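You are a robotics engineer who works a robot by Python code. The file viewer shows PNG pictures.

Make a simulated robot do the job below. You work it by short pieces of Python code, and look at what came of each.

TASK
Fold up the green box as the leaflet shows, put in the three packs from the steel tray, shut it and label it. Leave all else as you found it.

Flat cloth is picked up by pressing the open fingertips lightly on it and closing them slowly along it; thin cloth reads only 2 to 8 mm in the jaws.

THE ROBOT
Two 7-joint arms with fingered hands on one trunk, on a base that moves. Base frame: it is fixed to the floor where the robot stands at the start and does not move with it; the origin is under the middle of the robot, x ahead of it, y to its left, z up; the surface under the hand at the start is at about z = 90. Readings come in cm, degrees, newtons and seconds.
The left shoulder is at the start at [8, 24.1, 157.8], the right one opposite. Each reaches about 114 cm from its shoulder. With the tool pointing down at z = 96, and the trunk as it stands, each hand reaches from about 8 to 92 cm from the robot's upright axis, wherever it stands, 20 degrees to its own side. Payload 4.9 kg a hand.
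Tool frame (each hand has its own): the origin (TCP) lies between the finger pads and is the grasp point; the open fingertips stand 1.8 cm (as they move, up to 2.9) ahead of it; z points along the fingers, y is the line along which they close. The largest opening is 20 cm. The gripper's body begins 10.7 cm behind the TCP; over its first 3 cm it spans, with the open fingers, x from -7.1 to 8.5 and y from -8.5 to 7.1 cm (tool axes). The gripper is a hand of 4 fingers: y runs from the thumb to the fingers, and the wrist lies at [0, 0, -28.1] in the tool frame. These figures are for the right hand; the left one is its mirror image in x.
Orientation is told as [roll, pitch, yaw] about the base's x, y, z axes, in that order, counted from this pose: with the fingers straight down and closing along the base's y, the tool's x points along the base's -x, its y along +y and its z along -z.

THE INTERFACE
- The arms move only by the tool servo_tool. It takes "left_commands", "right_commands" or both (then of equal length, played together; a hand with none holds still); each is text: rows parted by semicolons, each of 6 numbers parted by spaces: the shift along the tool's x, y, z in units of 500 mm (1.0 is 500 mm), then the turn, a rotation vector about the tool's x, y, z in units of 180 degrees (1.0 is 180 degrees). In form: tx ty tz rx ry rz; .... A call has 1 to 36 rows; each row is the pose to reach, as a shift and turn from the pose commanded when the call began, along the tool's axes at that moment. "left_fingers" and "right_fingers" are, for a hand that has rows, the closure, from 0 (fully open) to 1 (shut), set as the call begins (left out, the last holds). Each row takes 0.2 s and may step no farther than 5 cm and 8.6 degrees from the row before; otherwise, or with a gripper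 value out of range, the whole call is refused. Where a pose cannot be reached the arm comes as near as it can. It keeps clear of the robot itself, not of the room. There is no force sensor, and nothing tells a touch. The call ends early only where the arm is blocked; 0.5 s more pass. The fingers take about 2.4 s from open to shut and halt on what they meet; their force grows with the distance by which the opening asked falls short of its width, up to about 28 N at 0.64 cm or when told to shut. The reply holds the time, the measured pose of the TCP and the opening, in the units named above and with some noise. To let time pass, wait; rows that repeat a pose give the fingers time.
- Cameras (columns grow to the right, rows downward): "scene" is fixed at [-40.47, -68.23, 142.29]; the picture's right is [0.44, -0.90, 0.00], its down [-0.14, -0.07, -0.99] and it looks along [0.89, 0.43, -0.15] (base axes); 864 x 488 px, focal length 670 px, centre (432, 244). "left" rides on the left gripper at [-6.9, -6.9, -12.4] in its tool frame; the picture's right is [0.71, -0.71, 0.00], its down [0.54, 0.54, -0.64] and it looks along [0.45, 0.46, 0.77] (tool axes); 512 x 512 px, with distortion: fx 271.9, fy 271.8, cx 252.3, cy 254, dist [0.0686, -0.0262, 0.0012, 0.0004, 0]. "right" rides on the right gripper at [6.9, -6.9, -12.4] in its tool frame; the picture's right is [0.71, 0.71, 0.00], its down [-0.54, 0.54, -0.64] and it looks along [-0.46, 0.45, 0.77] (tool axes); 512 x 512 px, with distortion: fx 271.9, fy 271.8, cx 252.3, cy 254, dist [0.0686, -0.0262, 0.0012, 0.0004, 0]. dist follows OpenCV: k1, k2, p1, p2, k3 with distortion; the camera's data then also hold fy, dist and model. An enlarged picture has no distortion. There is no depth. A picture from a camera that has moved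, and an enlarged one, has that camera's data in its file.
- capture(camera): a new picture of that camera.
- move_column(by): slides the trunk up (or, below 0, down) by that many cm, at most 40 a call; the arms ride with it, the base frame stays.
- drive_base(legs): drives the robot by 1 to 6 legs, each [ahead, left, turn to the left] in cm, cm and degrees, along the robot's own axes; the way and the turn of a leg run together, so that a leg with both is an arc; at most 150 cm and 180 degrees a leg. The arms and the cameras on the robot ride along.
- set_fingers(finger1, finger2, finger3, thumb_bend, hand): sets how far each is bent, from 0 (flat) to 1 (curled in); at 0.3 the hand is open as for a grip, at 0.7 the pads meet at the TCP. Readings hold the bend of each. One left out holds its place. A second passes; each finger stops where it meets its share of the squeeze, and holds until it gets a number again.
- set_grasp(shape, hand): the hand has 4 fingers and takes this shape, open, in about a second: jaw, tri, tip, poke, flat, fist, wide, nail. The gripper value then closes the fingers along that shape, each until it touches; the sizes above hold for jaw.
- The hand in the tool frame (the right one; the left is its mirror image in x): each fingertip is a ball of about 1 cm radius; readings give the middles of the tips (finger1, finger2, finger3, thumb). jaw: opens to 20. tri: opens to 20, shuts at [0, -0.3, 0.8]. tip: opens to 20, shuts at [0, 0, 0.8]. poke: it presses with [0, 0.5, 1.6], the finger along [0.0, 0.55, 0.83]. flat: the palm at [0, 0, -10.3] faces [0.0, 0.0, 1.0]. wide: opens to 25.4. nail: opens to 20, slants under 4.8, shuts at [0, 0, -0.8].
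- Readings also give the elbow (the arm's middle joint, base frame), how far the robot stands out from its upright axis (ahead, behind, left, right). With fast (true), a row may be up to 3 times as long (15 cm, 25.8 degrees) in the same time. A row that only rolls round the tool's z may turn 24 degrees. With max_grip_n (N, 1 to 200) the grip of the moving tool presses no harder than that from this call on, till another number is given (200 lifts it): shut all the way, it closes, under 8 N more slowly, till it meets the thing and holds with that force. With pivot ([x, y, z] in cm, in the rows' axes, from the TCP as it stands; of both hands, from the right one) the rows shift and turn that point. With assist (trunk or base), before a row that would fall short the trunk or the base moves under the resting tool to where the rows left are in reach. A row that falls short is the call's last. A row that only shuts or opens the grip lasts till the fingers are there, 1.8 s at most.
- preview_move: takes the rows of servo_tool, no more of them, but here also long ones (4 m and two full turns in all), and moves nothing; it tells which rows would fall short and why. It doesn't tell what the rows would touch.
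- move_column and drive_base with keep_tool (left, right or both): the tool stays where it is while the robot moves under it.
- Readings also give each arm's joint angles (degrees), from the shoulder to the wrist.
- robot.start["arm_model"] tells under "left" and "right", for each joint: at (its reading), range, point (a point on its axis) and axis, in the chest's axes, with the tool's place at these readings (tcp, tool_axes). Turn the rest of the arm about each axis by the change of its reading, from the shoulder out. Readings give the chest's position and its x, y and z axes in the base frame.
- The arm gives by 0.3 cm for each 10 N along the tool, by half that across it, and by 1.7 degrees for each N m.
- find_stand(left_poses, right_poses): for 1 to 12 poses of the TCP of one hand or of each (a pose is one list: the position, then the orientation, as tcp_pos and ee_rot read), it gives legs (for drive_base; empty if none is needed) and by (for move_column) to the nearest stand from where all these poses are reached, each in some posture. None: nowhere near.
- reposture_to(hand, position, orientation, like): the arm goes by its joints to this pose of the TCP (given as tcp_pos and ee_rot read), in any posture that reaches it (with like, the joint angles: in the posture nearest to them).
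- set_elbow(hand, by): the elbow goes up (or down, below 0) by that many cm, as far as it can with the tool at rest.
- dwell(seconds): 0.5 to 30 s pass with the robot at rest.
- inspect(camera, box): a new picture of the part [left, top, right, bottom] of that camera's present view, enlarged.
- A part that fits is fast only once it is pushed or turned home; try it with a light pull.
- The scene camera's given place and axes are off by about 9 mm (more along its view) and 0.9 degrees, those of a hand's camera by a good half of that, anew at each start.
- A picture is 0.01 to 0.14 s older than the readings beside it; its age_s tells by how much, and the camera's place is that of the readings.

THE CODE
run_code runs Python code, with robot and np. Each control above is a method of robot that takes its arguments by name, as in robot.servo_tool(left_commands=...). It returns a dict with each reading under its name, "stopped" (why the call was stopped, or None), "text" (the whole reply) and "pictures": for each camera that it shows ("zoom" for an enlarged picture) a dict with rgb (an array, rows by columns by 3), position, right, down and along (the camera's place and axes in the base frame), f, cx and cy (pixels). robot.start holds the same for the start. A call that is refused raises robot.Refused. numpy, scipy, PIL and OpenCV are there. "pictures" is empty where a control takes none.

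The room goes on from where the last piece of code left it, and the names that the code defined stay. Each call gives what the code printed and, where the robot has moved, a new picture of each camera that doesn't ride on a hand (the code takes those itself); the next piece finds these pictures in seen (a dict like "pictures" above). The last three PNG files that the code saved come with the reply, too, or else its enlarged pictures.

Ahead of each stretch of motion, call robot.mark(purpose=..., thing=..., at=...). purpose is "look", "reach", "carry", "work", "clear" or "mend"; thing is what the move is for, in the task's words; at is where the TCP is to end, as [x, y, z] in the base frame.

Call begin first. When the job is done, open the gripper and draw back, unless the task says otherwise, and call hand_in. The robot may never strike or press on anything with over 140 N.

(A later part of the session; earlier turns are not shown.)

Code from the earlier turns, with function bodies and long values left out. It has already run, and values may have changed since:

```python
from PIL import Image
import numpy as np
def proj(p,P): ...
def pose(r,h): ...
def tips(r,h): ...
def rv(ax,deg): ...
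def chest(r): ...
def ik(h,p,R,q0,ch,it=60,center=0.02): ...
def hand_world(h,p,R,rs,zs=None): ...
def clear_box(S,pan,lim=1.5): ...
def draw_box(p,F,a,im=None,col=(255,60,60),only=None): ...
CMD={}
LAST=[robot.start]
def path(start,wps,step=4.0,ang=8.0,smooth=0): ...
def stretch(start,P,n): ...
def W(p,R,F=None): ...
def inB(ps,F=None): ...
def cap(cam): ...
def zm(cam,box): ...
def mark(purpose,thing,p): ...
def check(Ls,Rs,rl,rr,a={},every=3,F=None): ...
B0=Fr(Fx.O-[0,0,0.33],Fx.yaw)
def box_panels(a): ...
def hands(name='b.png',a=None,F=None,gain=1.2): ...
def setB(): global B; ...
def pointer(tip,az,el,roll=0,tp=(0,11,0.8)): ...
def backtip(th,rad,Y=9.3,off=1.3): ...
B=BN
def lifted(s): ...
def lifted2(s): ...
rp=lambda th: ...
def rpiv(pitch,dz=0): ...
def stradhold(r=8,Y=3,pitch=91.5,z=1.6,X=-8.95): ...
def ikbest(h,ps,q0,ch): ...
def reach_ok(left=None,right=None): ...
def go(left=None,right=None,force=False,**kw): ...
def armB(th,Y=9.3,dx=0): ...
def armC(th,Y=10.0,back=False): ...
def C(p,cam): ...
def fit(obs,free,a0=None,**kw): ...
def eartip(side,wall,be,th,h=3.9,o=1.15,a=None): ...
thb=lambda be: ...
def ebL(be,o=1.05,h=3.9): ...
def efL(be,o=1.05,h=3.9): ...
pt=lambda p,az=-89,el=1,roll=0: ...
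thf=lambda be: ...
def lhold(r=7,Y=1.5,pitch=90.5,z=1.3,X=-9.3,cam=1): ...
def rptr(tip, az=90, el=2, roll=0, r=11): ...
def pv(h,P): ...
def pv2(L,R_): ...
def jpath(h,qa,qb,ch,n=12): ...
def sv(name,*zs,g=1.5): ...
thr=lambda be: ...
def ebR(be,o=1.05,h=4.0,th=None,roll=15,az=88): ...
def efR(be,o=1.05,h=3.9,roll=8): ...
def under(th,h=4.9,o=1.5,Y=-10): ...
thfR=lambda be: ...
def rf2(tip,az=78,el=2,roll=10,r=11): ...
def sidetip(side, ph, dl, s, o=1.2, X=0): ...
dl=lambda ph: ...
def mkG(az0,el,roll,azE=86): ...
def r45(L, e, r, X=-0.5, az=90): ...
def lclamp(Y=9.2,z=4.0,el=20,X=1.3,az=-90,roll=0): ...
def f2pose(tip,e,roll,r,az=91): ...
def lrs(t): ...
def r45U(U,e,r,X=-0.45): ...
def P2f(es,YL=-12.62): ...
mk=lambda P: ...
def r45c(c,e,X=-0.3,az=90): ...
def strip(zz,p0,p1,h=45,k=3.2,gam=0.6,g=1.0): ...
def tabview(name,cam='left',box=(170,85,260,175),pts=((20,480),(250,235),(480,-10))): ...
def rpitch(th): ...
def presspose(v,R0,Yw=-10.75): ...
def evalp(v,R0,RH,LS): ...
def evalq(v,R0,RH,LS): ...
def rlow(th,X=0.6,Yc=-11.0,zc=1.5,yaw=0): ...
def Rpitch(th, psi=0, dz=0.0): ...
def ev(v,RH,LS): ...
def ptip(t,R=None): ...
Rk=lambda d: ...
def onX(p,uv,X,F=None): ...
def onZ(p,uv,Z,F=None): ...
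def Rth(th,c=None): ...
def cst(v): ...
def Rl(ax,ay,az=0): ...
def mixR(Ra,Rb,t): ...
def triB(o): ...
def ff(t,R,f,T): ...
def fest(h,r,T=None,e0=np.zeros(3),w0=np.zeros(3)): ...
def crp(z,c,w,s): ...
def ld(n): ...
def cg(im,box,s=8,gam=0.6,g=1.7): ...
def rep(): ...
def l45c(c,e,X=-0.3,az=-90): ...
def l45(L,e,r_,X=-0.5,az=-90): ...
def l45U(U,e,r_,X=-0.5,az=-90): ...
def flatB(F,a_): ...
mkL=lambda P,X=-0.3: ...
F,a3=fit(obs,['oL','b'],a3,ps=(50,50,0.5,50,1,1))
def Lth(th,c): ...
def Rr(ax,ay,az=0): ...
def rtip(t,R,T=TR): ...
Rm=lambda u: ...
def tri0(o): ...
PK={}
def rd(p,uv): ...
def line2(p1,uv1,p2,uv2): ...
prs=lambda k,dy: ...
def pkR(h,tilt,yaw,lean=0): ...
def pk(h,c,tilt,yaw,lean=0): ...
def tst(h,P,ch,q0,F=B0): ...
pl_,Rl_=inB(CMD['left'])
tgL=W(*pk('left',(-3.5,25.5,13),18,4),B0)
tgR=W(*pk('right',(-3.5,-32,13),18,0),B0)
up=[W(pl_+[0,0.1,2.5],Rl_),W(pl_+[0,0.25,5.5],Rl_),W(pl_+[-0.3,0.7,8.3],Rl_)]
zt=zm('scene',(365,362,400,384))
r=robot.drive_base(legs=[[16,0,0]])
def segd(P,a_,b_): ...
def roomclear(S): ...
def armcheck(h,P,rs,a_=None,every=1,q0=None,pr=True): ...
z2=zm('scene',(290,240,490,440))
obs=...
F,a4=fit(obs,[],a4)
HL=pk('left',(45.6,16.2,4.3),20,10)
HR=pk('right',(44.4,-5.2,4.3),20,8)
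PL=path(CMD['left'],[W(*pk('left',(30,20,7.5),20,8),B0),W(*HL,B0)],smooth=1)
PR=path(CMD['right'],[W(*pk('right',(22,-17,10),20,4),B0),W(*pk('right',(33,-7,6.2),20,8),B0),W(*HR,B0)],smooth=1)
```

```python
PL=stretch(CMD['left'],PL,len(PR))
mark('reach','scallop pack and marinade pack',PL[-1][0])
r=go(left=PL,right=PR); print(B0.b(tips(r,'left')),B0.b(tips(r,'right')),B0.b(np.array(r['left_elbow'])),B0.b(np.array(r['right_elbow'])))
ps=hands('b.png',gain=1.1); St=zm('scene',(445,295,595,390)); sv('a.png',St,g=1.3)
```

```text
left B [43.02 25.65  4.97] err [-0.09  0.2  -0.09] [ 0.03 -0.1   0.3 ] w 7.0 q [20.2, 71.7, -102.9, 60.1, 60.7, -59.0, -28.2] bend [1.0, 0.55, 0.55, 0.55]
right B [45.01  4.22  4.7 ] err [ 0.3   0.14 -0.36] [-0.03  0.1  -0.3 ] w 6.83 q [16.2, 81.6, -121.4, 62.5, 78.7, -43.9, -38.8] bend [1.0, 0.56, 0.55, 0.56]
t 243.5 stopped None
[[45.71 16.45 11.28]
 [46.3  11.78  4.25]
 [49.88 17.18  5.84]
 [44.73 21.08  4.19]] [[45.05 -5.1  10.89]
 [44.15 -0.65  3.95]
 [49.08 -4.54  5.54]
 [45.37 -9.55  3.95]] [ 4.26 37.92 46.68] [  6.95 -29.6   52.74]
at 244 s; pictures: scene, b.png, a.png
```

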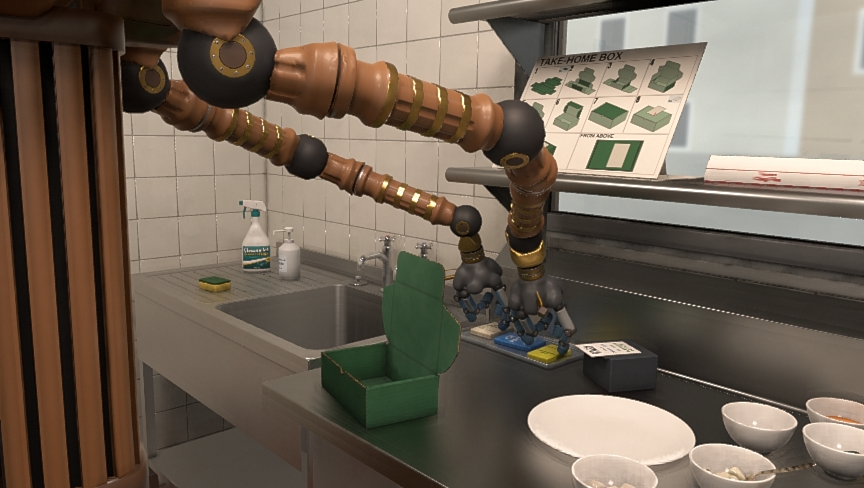

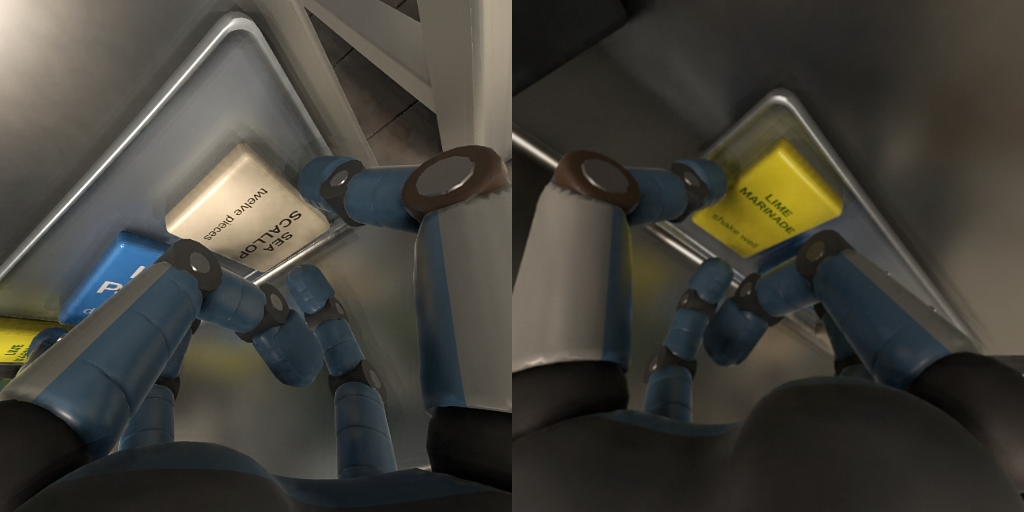

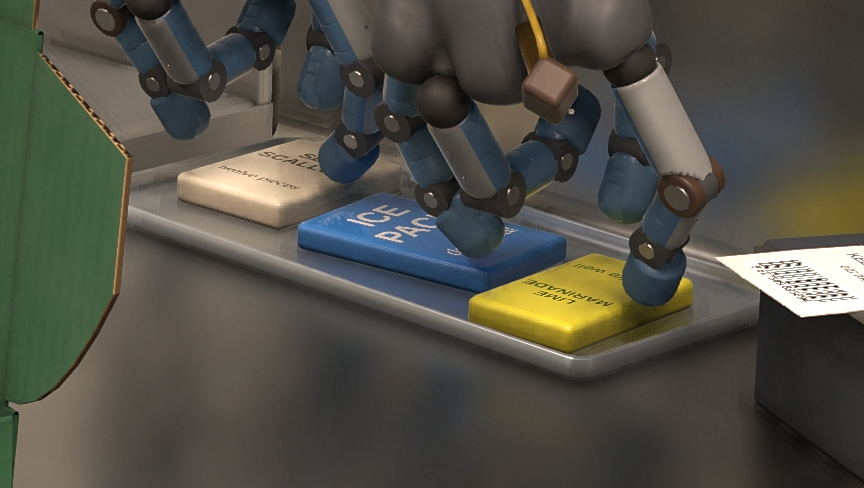

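```python
zL=zm('left',(100,100,360,360)); zR=zm('right',(150,100,360,310)); sv('a.png',zL,g=1.1); sv('b.png',zR,g=2.0)
for nm,z_ in(('L',zL),('R',zR)):
    print(nm,B0.b(z_['position']).round(1),{k:proj(z_,B0.w(P)).round(0).tolist() for k,P in PK.items()})
print(proj(zL,tips(r,'left')),proj(zR,tips(r,'right')))
```

```text
L [33.8 21.5 13.4] {'cream': [[298.0, 108.0], [159.0, 259.0], [339.0, 335.0], [473.0, 243.0]], 'blue': [[82.0, 273.0], [-38.0, 425.0], [121.0, 438.0], [254.0, 323.0]], 'yellow': [[-186.0, 439.0], [-239.0, 496.0], [2.0, 504.0], [54.0, 461.0]]}
R [ 34.4 -13.8  14.2] {'cream': [[633.0, 610.0], [547.0, 550.0], [366.0, 570.0], [448.0, 620.0]], 'blue': [[552.0, 515.0], [350.0, 373.0], [227.0, 433.0], [409.0, 543.0]], 'yellow': [[423.0, 296.0], [279.0, 144.0], [73.0, 302.0], [206.0, 390.0]]}
[[371.71 538.9 ]
 [188.24 366.89]
 [390.7  365.75]
 [421.46 182.95]] [[157.11 602.28]
 [365.91 421.43]
 [137.17 423.08]
 [110.14 216.71]]
at 244 s; pictures: a.png, b.png
```

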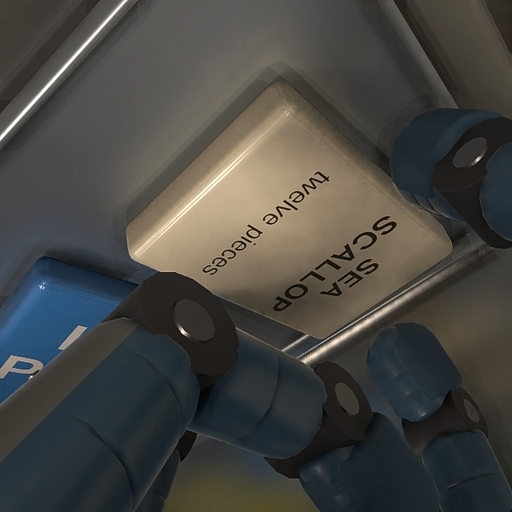

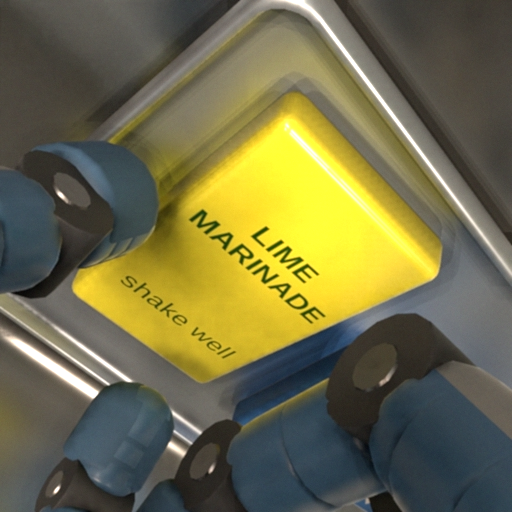

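```python
def rect(P):
    P=np.array(P); return P[:,:2].round(1).tolist(),np.linalg.norm(P-np.roll(P,-1,0),axis=1).round(1),np.degrees(np.arctan2(*(P[2]-P[1]+P[3]-P[0])[[1,0]])).round(1),P.mean(0).round(2)
for z_ in(1.6,1.9):
    print(z_,'cream',rect([onZ(zL,u,z_,B0) for u in[(288,103),(130,259),(322,342),(458,247)]]),'blue nl',onZ(zL,(42,283),z_-0.3,B0))
    print(z_,'yellow',rect([onZ(zR,u,z_-0.1,B0) for u in[(440,276),(285,118),(72,292),(203,386)]]),'blue fr',onZ(zR,(238,425),z_-0.3,B0))
print('tri cream nl',tri0([(zL,(288,103)),(St,(178,175))]),'nr',tri0([(zL,(130,259)),(St,(281,201))]))
print('tri yel nl',tri0([(zR,(440,276)),(St,(469,297))]),'nr',tri0([(zR,(285,118)),(St,(570,327))]),'fr',tri0([(zR,(72,292)),(St,(692,280))]))
print('tipL thumb',tri0([(zL,(432,160)),(St,(185,115))]),B0.b(tips(r,'left'))[3],'tipR thumb',tri0([(zR,(110,193)),(St,(653,278))]),B0.b(tips(r,'right'))[3])
print('tray rim right',[onZ(zR,u,1.0,B0).round(1) for u in[(240,10),(100,135)]])
```

```text
1.6 cream ([[42.3, 19.3], [43.5, 12.4], [53.5, 13.7], [52.2, 20.8]], array([ 7. , 10.1,  7.2, 10. ]), np.float64(7.9), array([47.87, 16.55,  1.6 ])) blue nl [42.44  9.63  1.3 ]
1.6 yellow ([[41.0, -2.9], [41.9, -8.5], [51.8, -7.0], [51.0, -1.3]], array([ 5.7, 10.1,  5.7, 10.1]), np.float64(8.9), array([46.44, -4.92,  1.5 ])) blue fr [51.75  1.48  1.3 ]
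1.9 cream ([[42.1, 19.3], [43.2, 12.7], [53.0, 13.9], [51.7, 20.8]], array([6.8, 9.9, 7. , 9.8]), np.float64(7.9), array([47.51, 16.68,  1.9 ])) blue nl [42.22  9.93  1.6 ]
1.9 yellow ([[40.9, -3.1], [41.7, -8.7], [51.4, -7.1], [50.7, -1.6]], array([5.6, 9.8, 5.6, 9.9]), np.float64(8.9), array([46.16, -5.13,  1.8 ])) blue fr [51.34  1.12  1.6 ]
tri cream nl (array([42.4, 19.2,  1.7]), [0.13, 0.13]) nr (array([43.4, 12.5,  1.9]), [0.13, 0.13])
tri yel nl (array([40.9, -3.2,  1.9]), [0.03, 0.03]) nr (array([41.7, -8.7,  1.8]), [0.03, 0.03]) fr (array([51.5, -7.1,  1.7]), [0.02, 0.02])
tipL thumb (array([44.7, 21.5,  3.9]), [0.15, 0.15]) [44.73 21.08  4.19] tipR thumb (array([ 45.3, -10. ,   3.7]), [0.19, 0.19]) [45.37 -9.55  3.95]
tray rim right [array([ 41.5, -10.7,   1. ]), array([ 46.6, -10.3,   1. ])]
at 244 s; pictures: none, as the robot has not moved
```

```python
r=robot.set_fingers(finger2=0.59,thumb_bend=0.583,hand='right'); LAST[0]=r; print(r['right_fingertips'])
def mid(r,h): t=B0.b(tips(r,h)); return (t[1]+t[3])/2
def moved(h,d,dyaw=0):
    p,R=inB(CMD[h],B0); c=p+0.8*R[:,2]; R2=rv([0,0,1],dyaw)@R; return W(c+d-0.8*R2[:,2],R2,B0)
dL=np.array([47.9,16.88,1.55])-mid(r,'left'); dR=np.array([46.55,-5.0,1.55])-mid(r,'right'); print(dL,dR)
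prof=[(0.55,0.12),(0.95,0.35),(1,0.68),(1,1),(1,1)]
PL=[moved('left',dL*[u,u,v_],-2*u) for u,v_ in prof]; PR=[moved('right',dR*[u,u,v_],1*u) for u,v_ in prof]
r=go(left=PL,right=PR); print(B0.b(tips(r,'left')),B0.b(tips(r,'right')))
St=zm('scene',(445,295,595,390)); sv('a.png',St,g=1.4); zL=zm('left',(100,60,380,340)); zR=zm('right',(120,70,400,350)); sv('b.png',zL,zR,g=1.6)
```

```text
[[-2.67, -0.04, -5.62], [-0.04, 3.65, 0.82], [-4.68, -0.03, 0.8], [0.08, -3.97, 0.7]]
[ 2.38  0.45 -2.67] [ 1.99  0.41 -2.44]
left B [45.36 26.48  2.77] err [-0.05  0.27  0.38] [-0.59 -0.68  0.12] w 6.95 q [16.5, 69.2, -100.4, 49.4, 63.1, -54.5, -37.4] bend [1.0, 0.57, 0.55, 0.55]
right B [46.9   4.63  3.13] err [ 0.27 -0.11  0.51] [ 0.57  0.06 -0.4 ] w 6.43 q [13.7, 77.7, -118.6, 53.7, 81.5, -43.2, -46.8] bend [1.0, 0.6, 0.55, 0.58]
t 246.5 stopped None
[[48.08 17.02  9.09]
 [48.49 12.61  2.21]
 [52.33 17.54  3.67]
 [47.35 21.6   1.93]] [[46.96 -4.99  9.32]
 [46.04 -1.45  2.48]
 [51.   -4.31  3.98]
 [47.17 -8.72  2.42]]
at 246 s; pictures: scene, a.png, b.png
```

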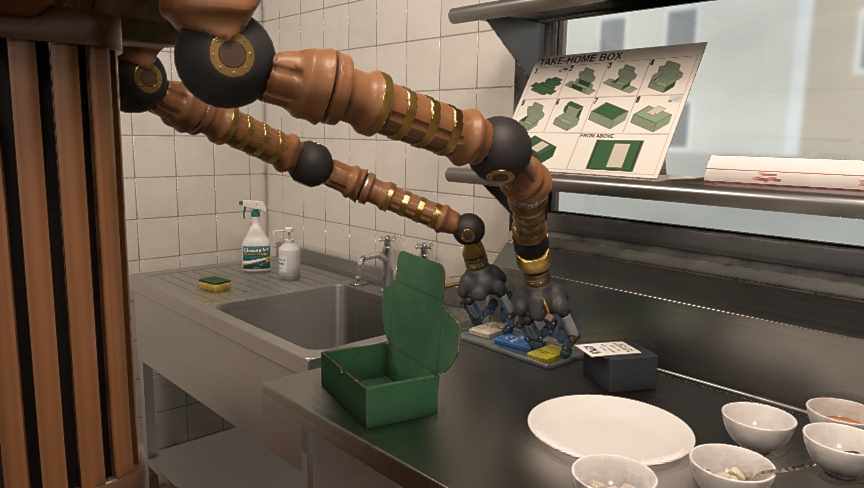

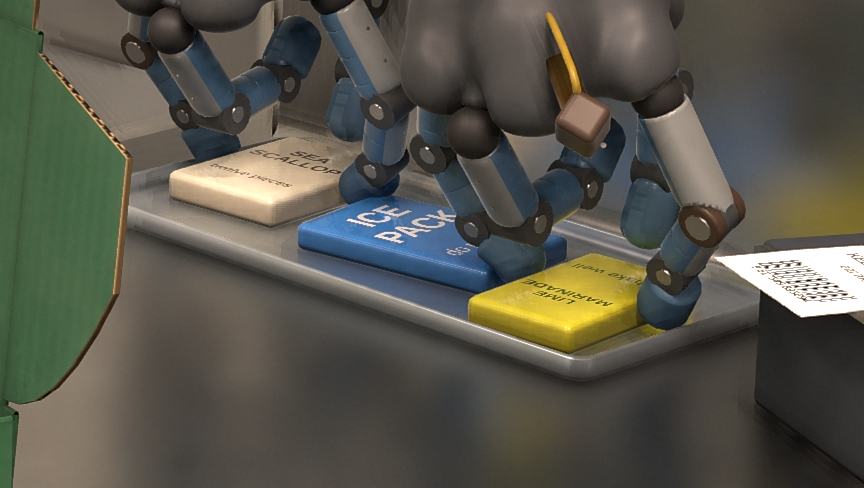

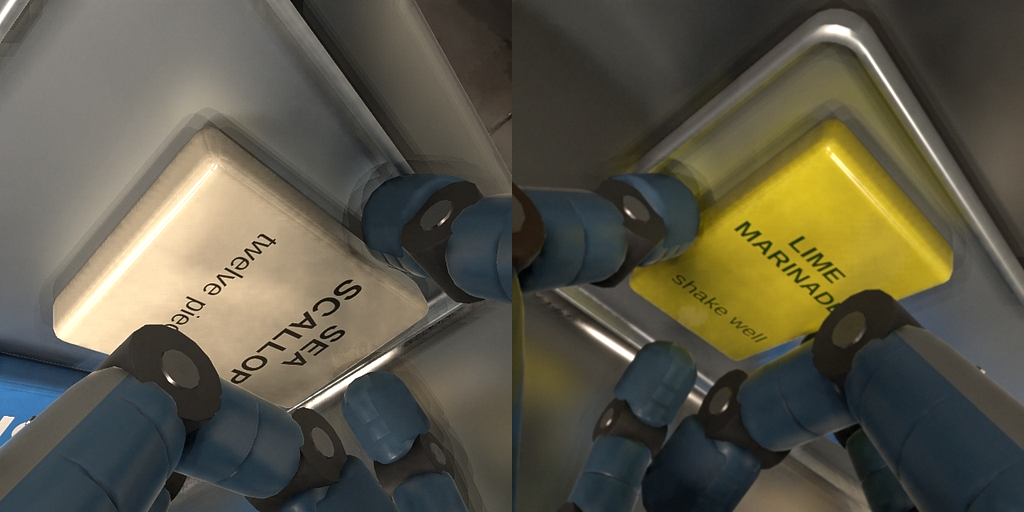

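```python
sv('a.png',zm('scene',(520,333,580,367)),g=1.9); sv('b.png',zm('scene',(468,310,528,344)),g=1.9)
sv('c.png',zm('right',(150,140,250,240)),zm('left',(270,130,370,230)),g=2.2)
```

```text
at 246 s; pictures: a.png, b.png, c.png
```

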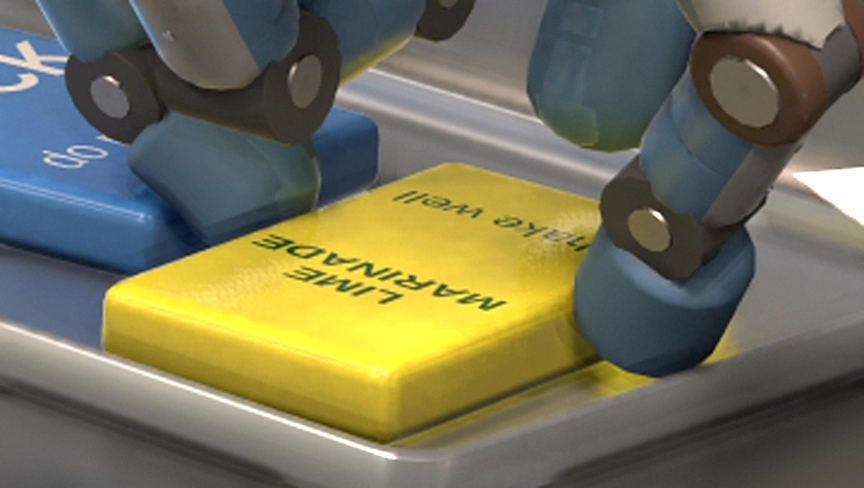

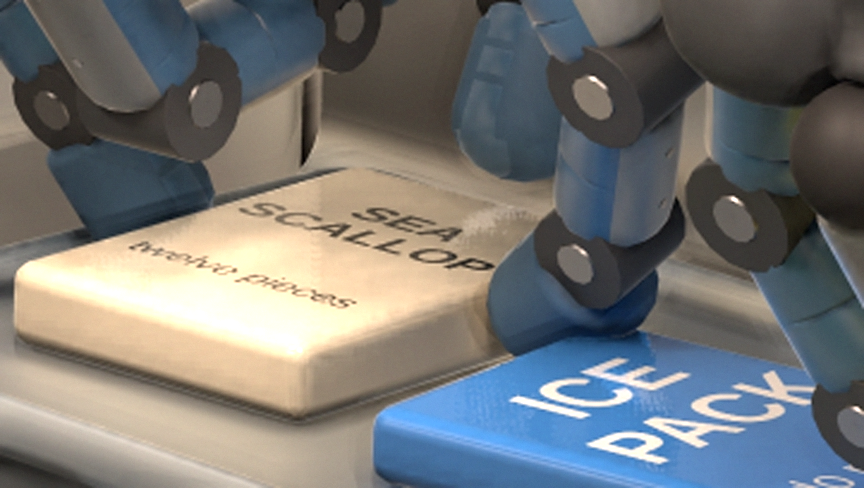

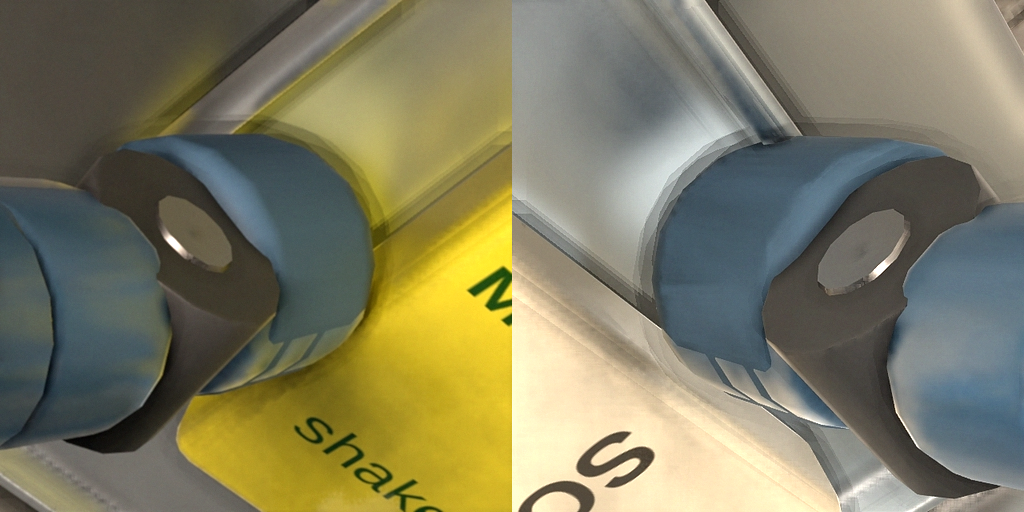

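```python
r=robot.set_fingers(finger2=0.62,thumb_bend=0.578,hand='left'); print(r['left_bend'],r['left_fingertips'])
r=robot.set_fingers(finger2=0.65,thumb_bend=0.603,hand='right'); LAST[0]=r; print(r['right_bend'],r['right_fingertips'])
prof=[(0,0.8),(0,1.6),(-0.6,2.5),(-1.8,3.3)]
PL=[moved('left',np.array([x,0,z])) for x,z in prof]; PR=[moved('right',np.array([x,0,z+0.2])) for x,z in prof]
mark('carry','scallop pack and marinade pack',PL[-1][0])
r=go(left=PL,right=PR); print(r['left_fingertips'],r['right_fingertips'],B0.b(tips(r,'left')),B0.b(tips(r,'right')))
St=zm('scene',(445,295,595,390)); sv('a.png',St,g=1.4); zL=zm('left',(100,60,380,340)); zR=zm('right',(120,70,400,350)); sv('b.png',zL,zR,g=1.6)
```

```text
[1.0, 0.57, 0.55, 0.56] [[2.59, 0.0, -5.78], [-0.14, 4.34, 0.94], [4.7, 0.02, 0.79], [-0.03, -4.08, 0.63]]
[1.0, 0.6, 0.55, 0.59] [[-2.67, -0.04, -5.62], [0.02, 3.34, 1.02], [-4.68, -0.03, 0.8], [-0.06, -3.78, 0.83]]
left B [43.65 25.91  5.81] err [ 0.02 -0.07  0.12] [ 0.11 -0.39 -0.  ] w 6.8 q [20.4, 72.1, -102.5, 59.6, 61.6, -58.3, -31.6] bend [1.0, 0.58, 0.55, 0.57]
right B [45.09  4.53  6.04] err [ 0.25  0.03 -0.08] [ 0.18 -0.26  0.03] w 6.35 q [16.7, 82.3, -120.5, 63.7, 78.6, -44.5, -39.8] bend [1.0, 0.62, 0.55, 0.6]
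t 250.3 stopped None
[[2.59, 0.0, -5.78], [-1.03, 3.79, 1.04], [4.7, 0.02, 0.79], [-0.04, -4.27, 0.96]] [[-2.67, -0.04, -5.62], [0.22, 2.86, 1.04], [-4.68, -0.03, 0.8], [0.03, -3.45, 0.75]] [[46.34 16.6  12.13]
 [45.86 12.71  4.47]
 [50.57 17.18  6.7 ]
 [45.63 20.82  4.89]] [[45.12 -4.8  12.23]
 [44.27 -1.99  4.99]
 [49.18 -4.14  6.91]
 [45.34 -8.21  5.32]]
at 250 s; pictures: scene, a.png, b.png
```

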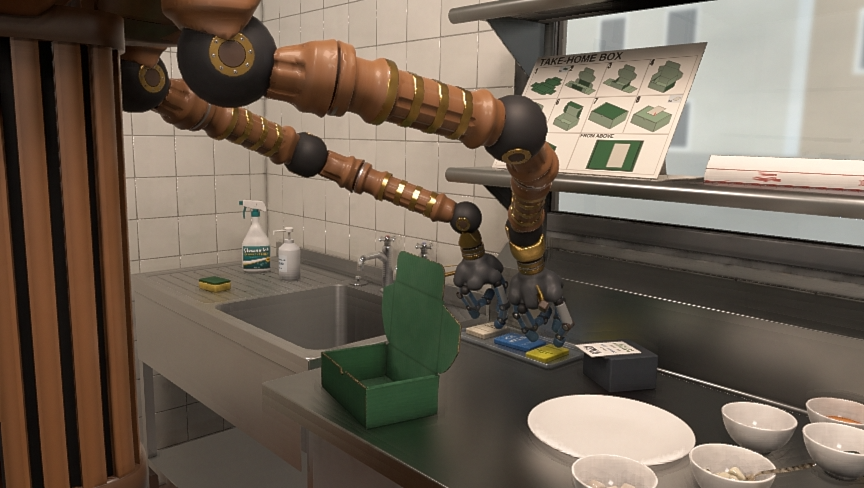

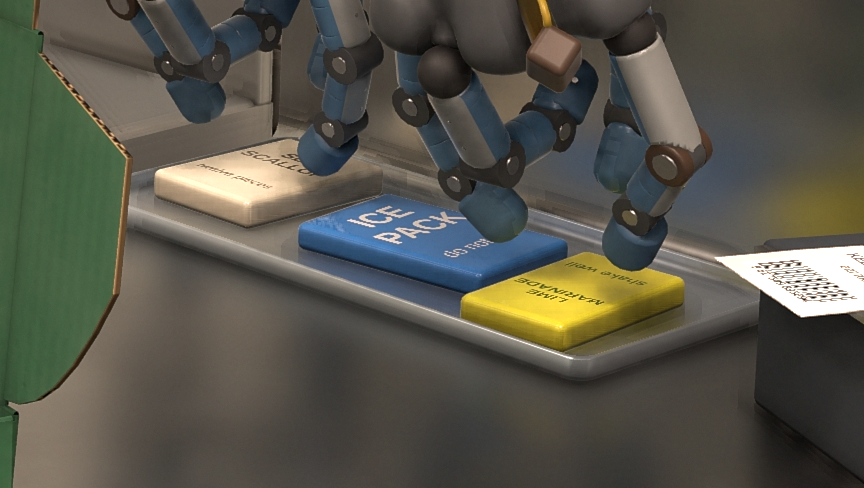

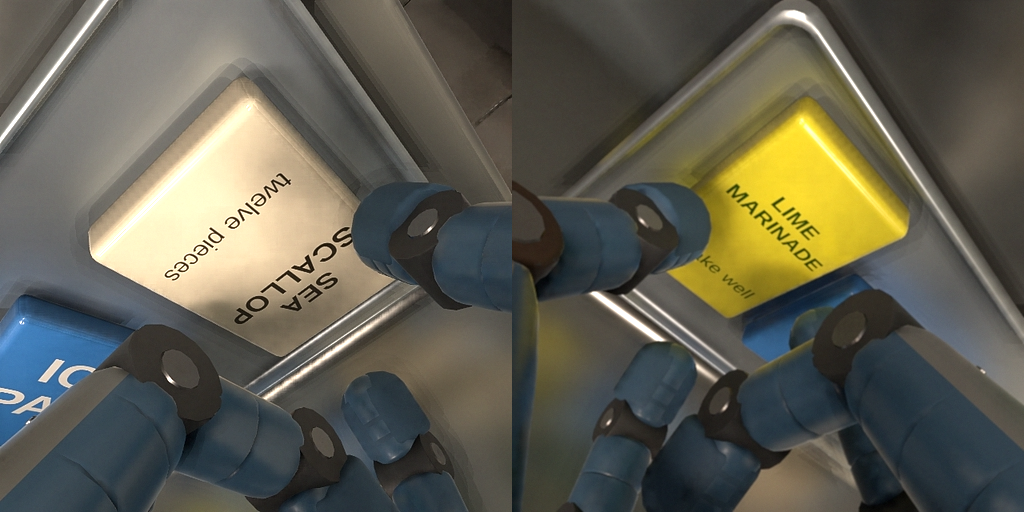

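```python
cr=np.array([onZ(zL,u,1.8,B0) for u in[(253,92),(93,257),(279,359),(428,265)]]); ye=np.array([onZ(zR,u,1.75,B0) for u in[(398,235),(293,111),(125,238),(214,319)]])
print('cream',rect(cr)); print('yellow',rect(ye))
print('cream scene',rect([onZ(St,u,1.8,B0) for u in[(154,172),(250,202),(382,165),(288,137)]])); print('yellow scene',rect([onZ(St,u,1.75,B0) for u in[(460,297),(560,327),(685,281),(590,252)]]))
bl=np.array([onZ(St,u,1.5,B0) for u in[(298,224),(483,268),(568,236),(382,195)]]); print('blue scene',rect(bl))
print('blue left edge',[onZ(zL,u,1.5,B0).round(2) for u in[(22,312),(120,345)]],'blue right bottom edge',[onZ(zR,u,0.5,B0).round(2) for u in[(350,277),(232,336)]])
print('tray left rim',[onZ(zL,u,1.0,B0).round(1) for u in[(300,0),(420,175)]],'right rim',[onZ(zR,u,1.0,B0).round(1) for u in[(255,10),(60,195)]])
```

```text
cream ([[41.7, 20.5], [42.3, 13.7], [52.1, 14.0], [52.0, 21.5]], array([ 6.8,  9.8,  7.5, 10.4]), np.float64(3.9), array([47.05, 17.42,  1.8 ]))
yellow ([[40.7, -2.9], [41.4, -8.4], [50.7, -7.2], [50.5, -1.5]], array([5.6, 9.3, 5.7, 9.9]), np.float64(7.5), array([45.85, -5.  ,  1.75]))
cream scene ([[41.8, 20.3], [42.4, 13.6], [52.4, 14.6], [51.9, 21.3]], array([ 6.7, 10. ,  6.7, 10.1]), np.float64(5.9), array([47.11, 17.44,  1.8 ]))
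yellow scene ([[40.8, -2.8], [41.5, -8.3], [51.1, -7.0], [50.7, -1.5]], array([ 5.6,  9.7,  5.6, 10. ]), np.float64(7.4), array([46.02, -4.9 ,  1.75]))
blue scene ([[42.6, 10.2], [45.2, 0.2], [52.2, 1.4], [49.4, 11.5]], array([10.4,  7.1, 10.5,  6.9]), np.float64(10.1), array([47.38,  5.83,  1.5 ]))
blue left edge [array([42.34, 10.06,  1.5 ]), array([46.09, 10.52,  1.5 ])] blue right bottom edge [array([44.01, -0.53,  0.5 ]), array([52.01,  1.14,  0.5 ])]
tray left rim [array([41.2, 22.5,  1. ]), array([48.4, 22.9,  1. ])] right rim [array([ 41.1, -11. ,   1. ]), array([52.4, -9.9,  1. ])]
at 250 s; pictures: none, as the robot has not moved
```

```python
import inspect as _i
r=LAST[0]
import dis
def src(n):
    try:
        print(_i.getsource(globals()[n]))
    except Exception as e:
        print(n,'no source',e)
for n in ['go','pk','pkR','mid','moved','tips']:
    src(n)
pl=cap('left'); pr_=cap('right')
from PIL import Image
im=np.hstack([pl['rgb'],pr_['rgb']])
Image.fromarray(np.clip(im*1.2,0,255).astype(np.uint8)).resize((2048,1024),Image.LANCZOS).save('b.png')
z=zm('scene',[445,295,595,390]); sv('a.png',z)
```

```text
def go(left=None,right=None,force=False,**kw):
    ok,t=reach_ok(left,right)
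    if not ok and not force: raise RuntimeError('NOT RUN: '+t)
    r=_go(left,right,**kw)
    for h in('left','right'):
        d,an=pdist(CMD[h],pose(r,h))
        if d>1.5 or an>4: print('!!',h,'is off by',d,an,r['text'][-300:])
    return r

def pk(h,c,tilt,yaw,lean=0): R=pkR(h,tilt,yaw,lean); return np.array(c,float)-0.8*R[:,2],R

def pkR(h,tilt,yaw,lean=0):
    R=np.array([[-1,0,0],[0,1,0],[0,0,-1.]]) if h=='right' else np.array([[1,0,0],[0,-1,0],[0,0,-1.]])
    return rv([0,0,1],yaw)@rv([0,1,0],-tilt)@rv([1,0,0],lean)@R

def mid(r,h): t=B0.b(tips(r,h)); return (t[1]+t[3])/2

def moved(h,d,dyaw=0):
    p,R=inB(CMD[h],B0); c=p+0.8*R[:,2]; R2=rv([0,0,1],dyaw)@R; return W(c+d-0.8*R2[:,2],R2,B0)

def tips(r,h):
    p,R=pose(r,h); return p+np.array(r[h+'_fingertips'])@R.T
at 250 s; pictures: a.png
```

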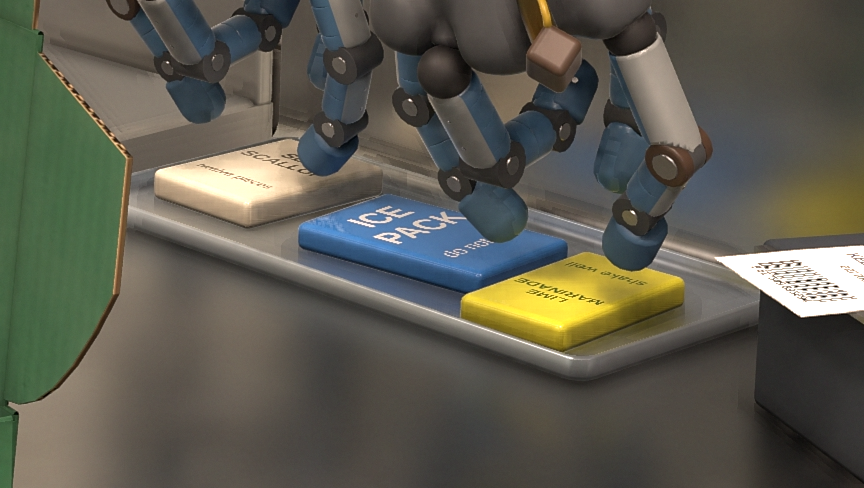

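View b.png

```text
The path b.png is not an absolute path, it should start with `/`. Maybe you meant /b.png?
```

```python
import os
print(os.getcwd())
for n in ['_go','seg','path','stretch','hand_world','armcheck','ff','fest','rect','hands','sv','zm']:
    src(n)
Image.fromarray(np.clip(im*1.2,0,255).astype(np.uint8)).resize((2048,1024),Image.LANCZOS).save('b.png')
s=cap('scene'); Image.fromarray(s['rgb']).resize((1728,976),Image.LANCZOS).save('c.png')
```

```text
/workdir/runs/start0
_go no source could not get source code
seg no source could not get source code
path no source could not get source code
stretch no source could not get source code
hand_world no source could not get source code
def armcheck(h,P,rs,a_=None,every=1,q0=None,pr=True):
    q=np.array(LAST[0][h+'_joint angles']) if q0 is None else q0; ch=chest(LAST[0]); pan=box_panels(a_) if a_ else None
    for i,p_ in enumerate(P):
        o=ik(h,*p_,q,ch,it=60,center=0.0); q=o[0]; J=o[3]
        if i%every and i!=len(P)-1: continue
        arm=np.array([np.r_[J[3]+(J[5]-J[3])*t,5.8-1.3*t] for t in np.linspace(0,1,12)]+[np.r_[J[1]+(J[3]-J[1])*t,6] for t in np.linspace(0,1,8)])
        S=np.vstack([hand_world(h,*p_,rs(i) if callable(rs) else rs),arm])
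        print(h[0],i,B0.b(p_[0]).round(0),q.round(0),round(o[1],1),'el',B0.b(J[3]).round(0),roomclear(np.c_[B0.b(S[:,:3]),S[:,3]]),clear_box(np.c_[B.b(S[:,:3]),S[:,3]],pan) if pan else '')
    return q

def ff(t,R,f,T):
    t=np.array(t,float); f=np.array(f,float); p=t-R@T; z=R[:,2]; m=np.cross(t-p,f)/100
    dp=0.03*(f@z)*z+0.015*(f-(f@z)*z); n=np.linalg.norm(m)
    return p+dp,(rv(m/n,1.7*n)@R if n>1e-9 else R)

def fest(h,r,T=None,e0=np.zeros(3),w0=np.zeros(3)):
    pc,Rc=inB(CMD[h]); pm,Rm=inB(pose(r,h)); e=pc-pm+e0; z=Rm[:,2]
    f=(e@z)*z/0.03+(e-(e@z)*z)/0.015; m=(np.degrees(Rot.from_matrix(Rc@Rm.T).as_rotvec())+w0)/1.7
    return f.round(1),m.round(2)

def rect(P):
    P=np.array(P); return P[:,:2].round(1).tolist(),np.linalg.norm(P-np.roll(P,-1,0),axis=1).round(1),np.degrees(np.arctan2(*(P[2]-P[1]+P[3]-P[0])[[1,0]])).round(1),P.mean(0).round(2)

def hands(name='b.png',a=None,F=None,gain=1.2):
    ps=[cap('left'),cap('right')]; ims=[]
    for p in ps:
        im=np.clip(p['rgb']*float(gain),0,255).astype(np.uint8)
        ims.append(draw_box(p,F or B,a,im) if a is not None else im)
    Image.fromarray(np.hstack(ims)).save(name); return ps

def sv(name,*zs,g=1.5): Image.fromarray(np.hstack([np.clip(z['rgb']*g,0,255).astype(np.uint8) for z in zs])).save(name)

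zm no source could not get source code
at 250 s; pictures: c.png
```

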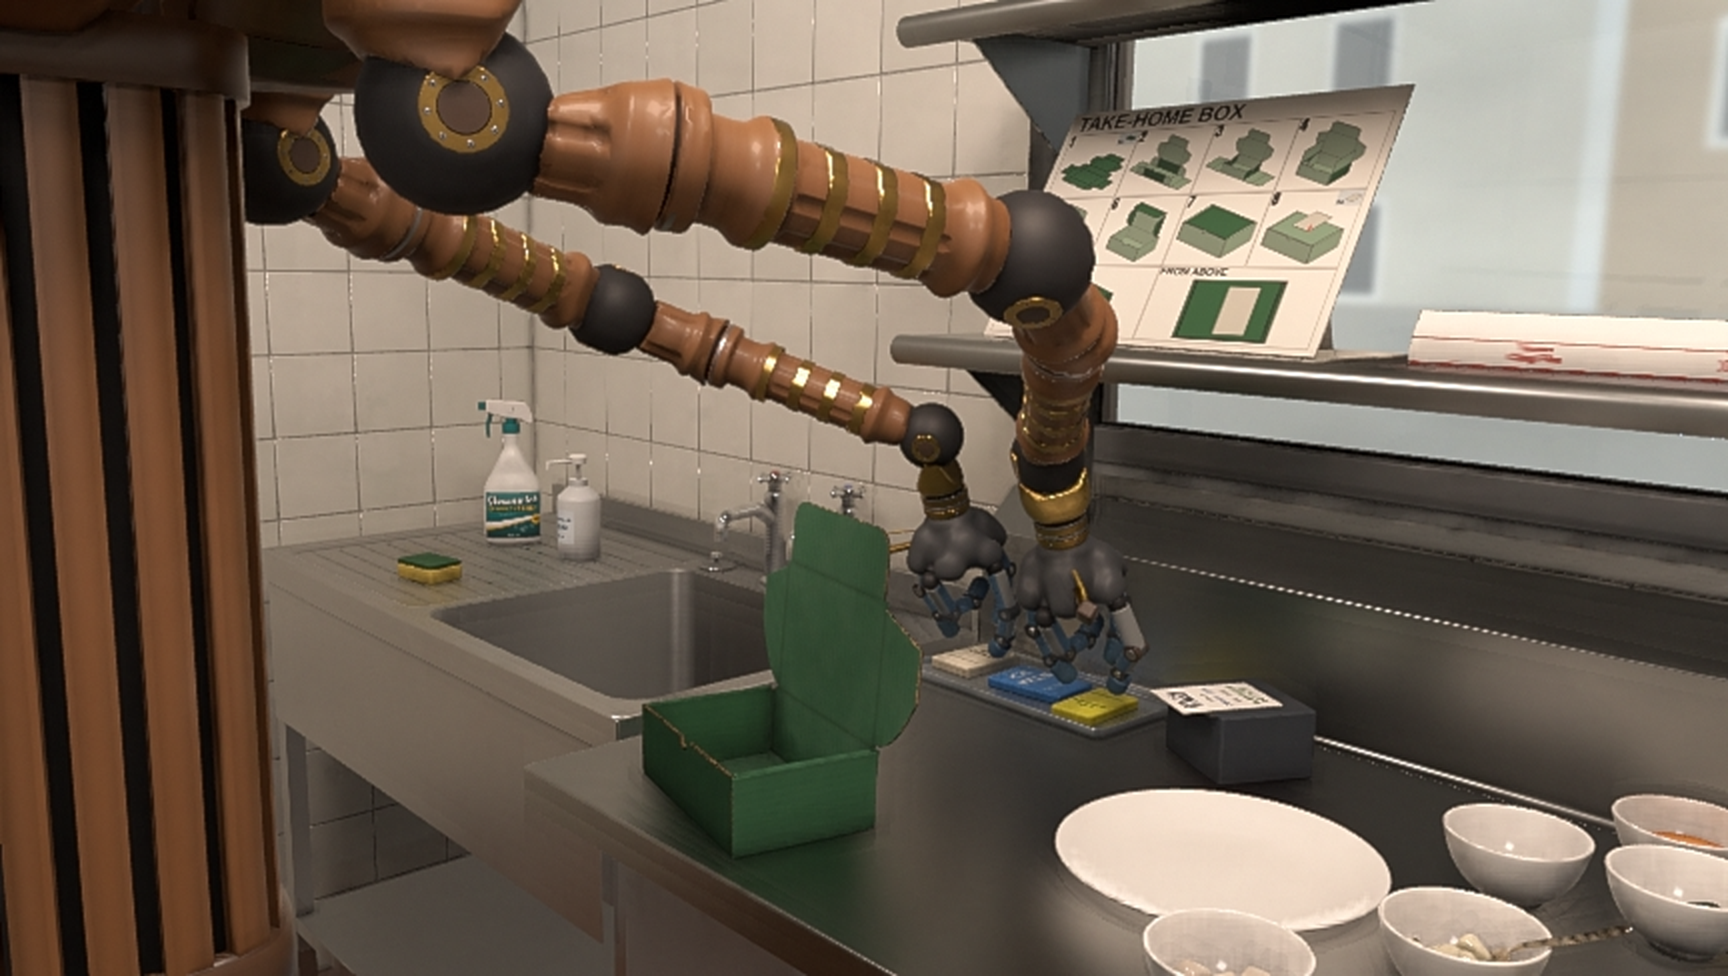

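```python
pl=cap('left'); pr_=cap('right')
im=np.hstack([pl['rgb'],pr_['rgb']])
Image.fromarray(np.clip(im*1.2,0,255).astype(np.uint8)).resize((2048,1024),Image.LANCZOS).save('h1.png')
z=zm('scene',[490,35,715,185]); sv('h2.png',z,g=1.1)
```

```text
at 250 s; pictures: h2.png
```

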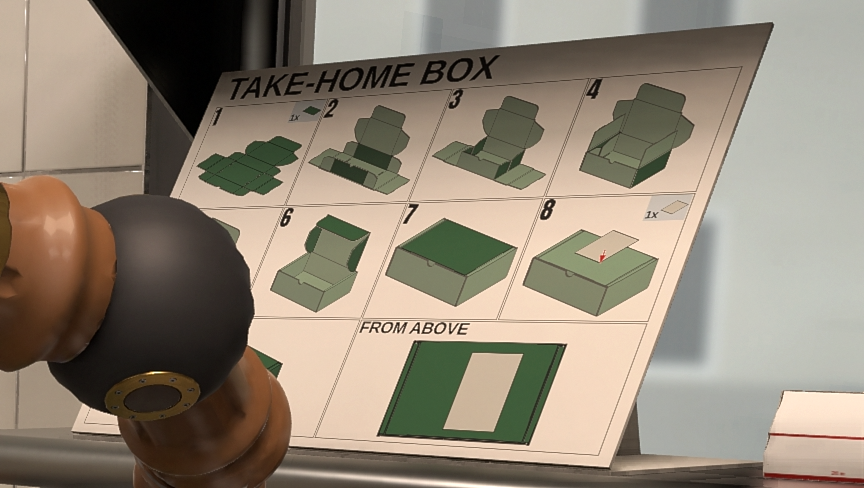

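View /workdir/runs/start0/h1.png

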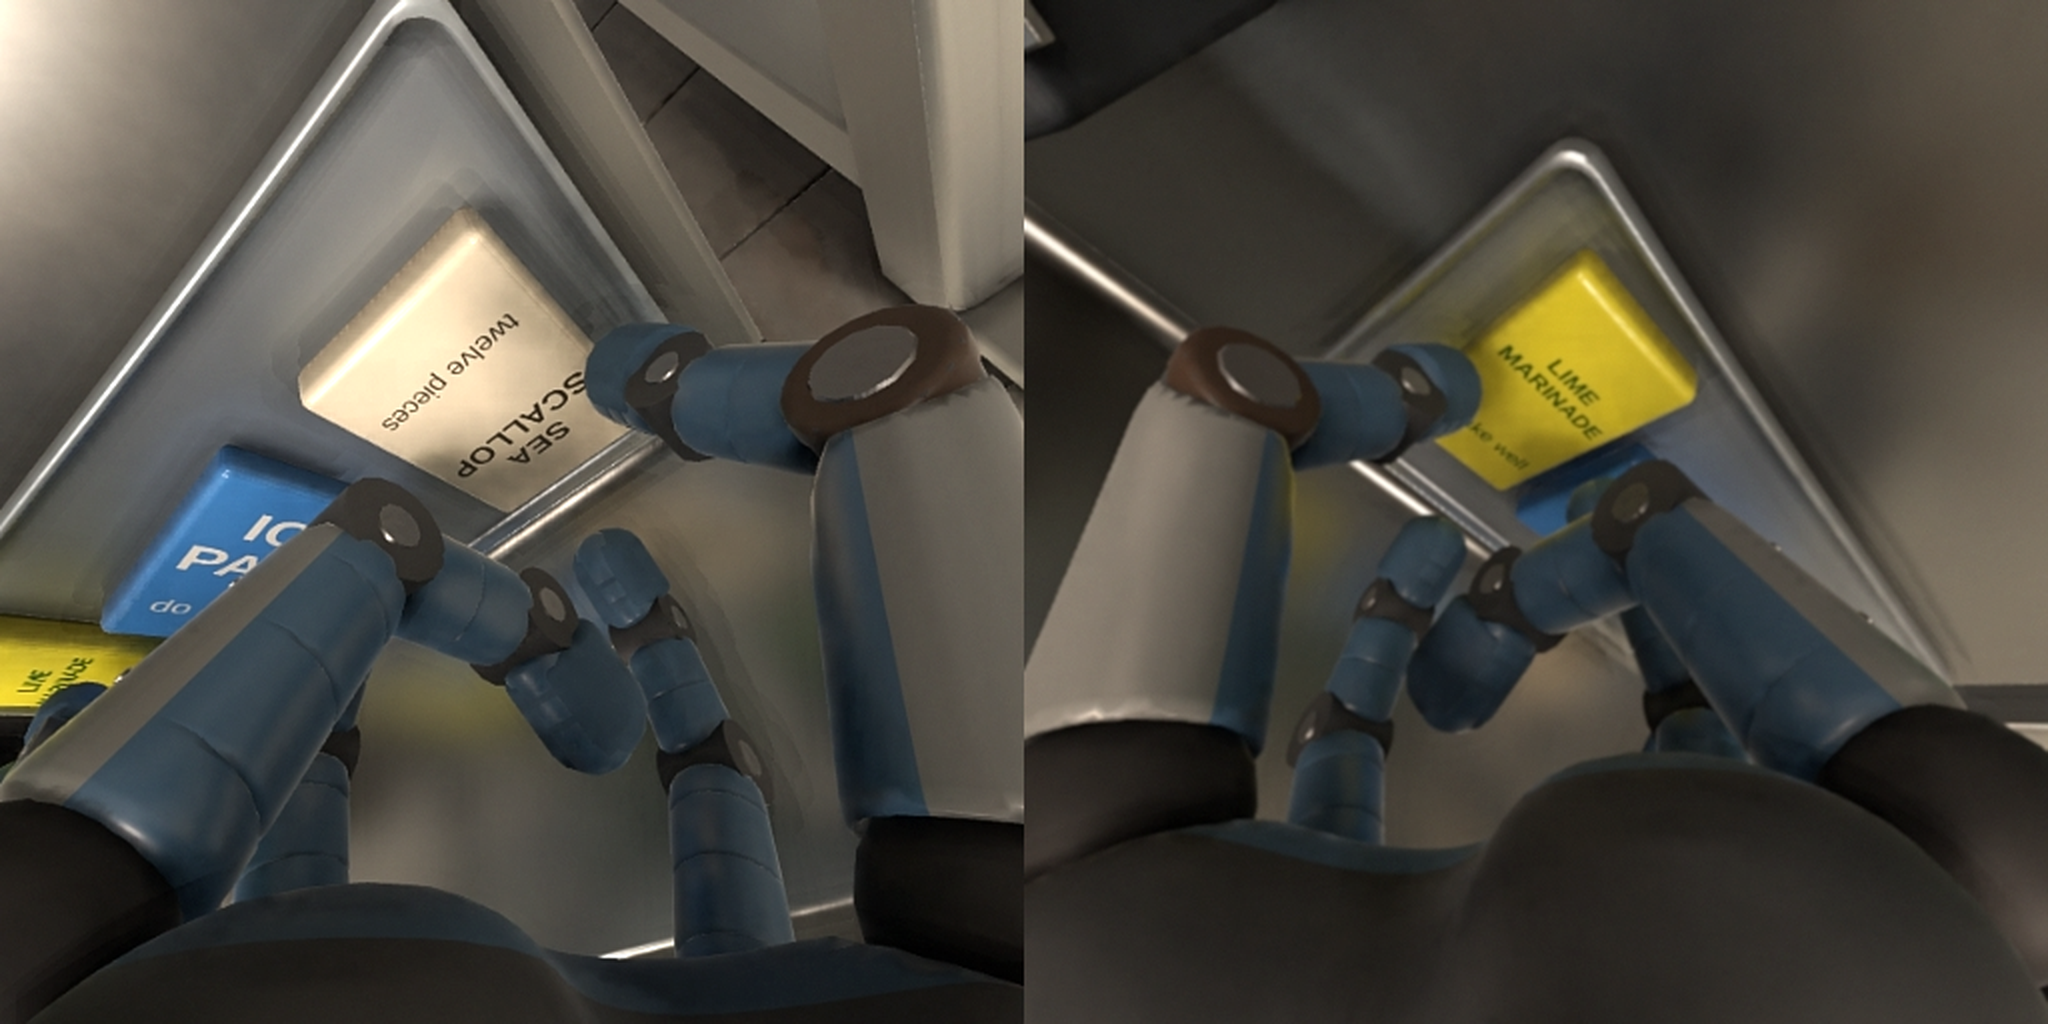

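```python
zl=zm('left',[120,60,380,320]); zr=zm('right',[130,50,390,310])
def drawgrid(z,Z,xs,ys,g=1.2):
    im=np.clip(z['rgb']*g,0,255).astype(np.uint8).copy()
    import cv2
    for x in xs:
        for y in ys:
            u=proj(z,B0.w(np.array([x,y,Z])))
            u=np.array(u).ravel()
            cv2.circle(im,(int(round(u[0])),int(round(u[1]))),2,(255,0,0),-1)
            if x==xs[0]: cv2.putText(im,str(y),(int(u[0])+3,int(u[1])),cv2.FONT_HERSHEY_SIMPLEX,0.4,(255,255,0),1)
    return im
print(zl['rgb'].shape)
try:
    i1=drawgrid(zl,0.45,[40,42,44,46,48,50,52],list(range(10,25)))
    i2=drawgrid(zr,0.45,[38,40,42,44,46,48,50],list(range(-12,3)),g=1.6)
    Image.fromarray(np.hstack([i1,i2])).resize((1536,768),Image.LANCZOS).save('a.png')
except Exception as e:
    print(e); print([m for m in dir(B0) if not m.startswith('_')])
```

```text
(512, 512, 3)
at 250 s; pictures: a.png
```

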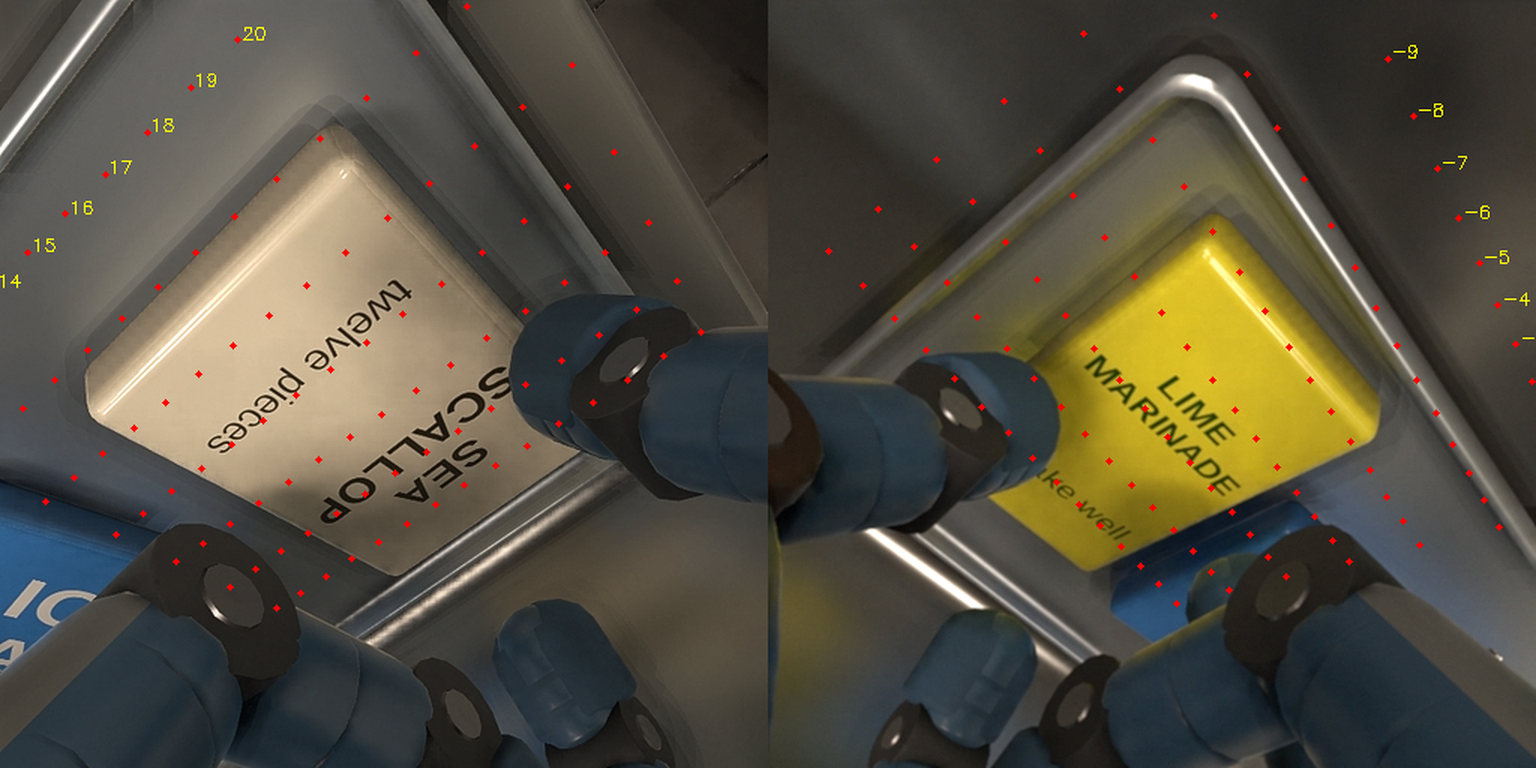

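```python
import cv2
def drawtips(z,h,r,g=1.3,im=None):
    im=np.clip(z['rgb']*g,0,255).astype(np.uint8).copy() if im is None else im
    for t in tips(r,h):
        c=np.array(z['position']); d=t-c; d/=np.linalg.norm(d)
        e1=np.cross(d,[0,0,1.]); e1/=np.linalg.norm(e1); e2=np.cross(d,e1)
        pts=np.array([np.array(proj(z,t+np.cos(a)*e1+np.sin(a)*e2)).ravel()[:2] for a in np.linspace(0,2*np.pi,40)])
        cv2.polylines(im,[pts.round().astype(np.int32)],True,(255,0,0),1)
    return im
r=LAST[0]
zl=zm('left',[230,130,430,330]); zr=zm('right',[120,130,320,330])
zs=zm('scene',[445,295,595,390])
i3=drawtips(zs,'left',r); i3=drawtips(zs,'right',r,im=i3)
Image.fromarray(np.hstack([drawtips(zl,'left',r),drawtips(zr,'right',r,1.6)])).resize((1536,768),Image.LANCZOS).save('a.png')
Image.fromarray(i3).resize((1296,732),Image.LANCZOS).save('b.png')
print(B0.b(tips(r,'left')).round(2)); print(B0.b(tips(r,'right')).round(2))
print(inB(CMD['left'],B0)[0],inB(pose(r,'left'),B0)[0]); print(inB(CMD['right'],B0)[0],inB(pose(r,'right'),B0)[0])
```

```text
[[46.34 16.6  12.13]
 [45.86 12.71  4.47]
 [50.57 17.18  6.7 ]
 [45.63 20.82  4.89]]
[[45.12 -4.8  12.23]
 [44.27 -1.99  4.99]
 [49.18 -4.14  6.91]
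 [45.34 -8.21  5.32]]
[45.91 16.61  5.68] [45.93 16.55  5.81]
[44.32 -4.83  6.12] [44.57 -4.84  6.04]
at 250 s; pictures: a.png, b.png
```

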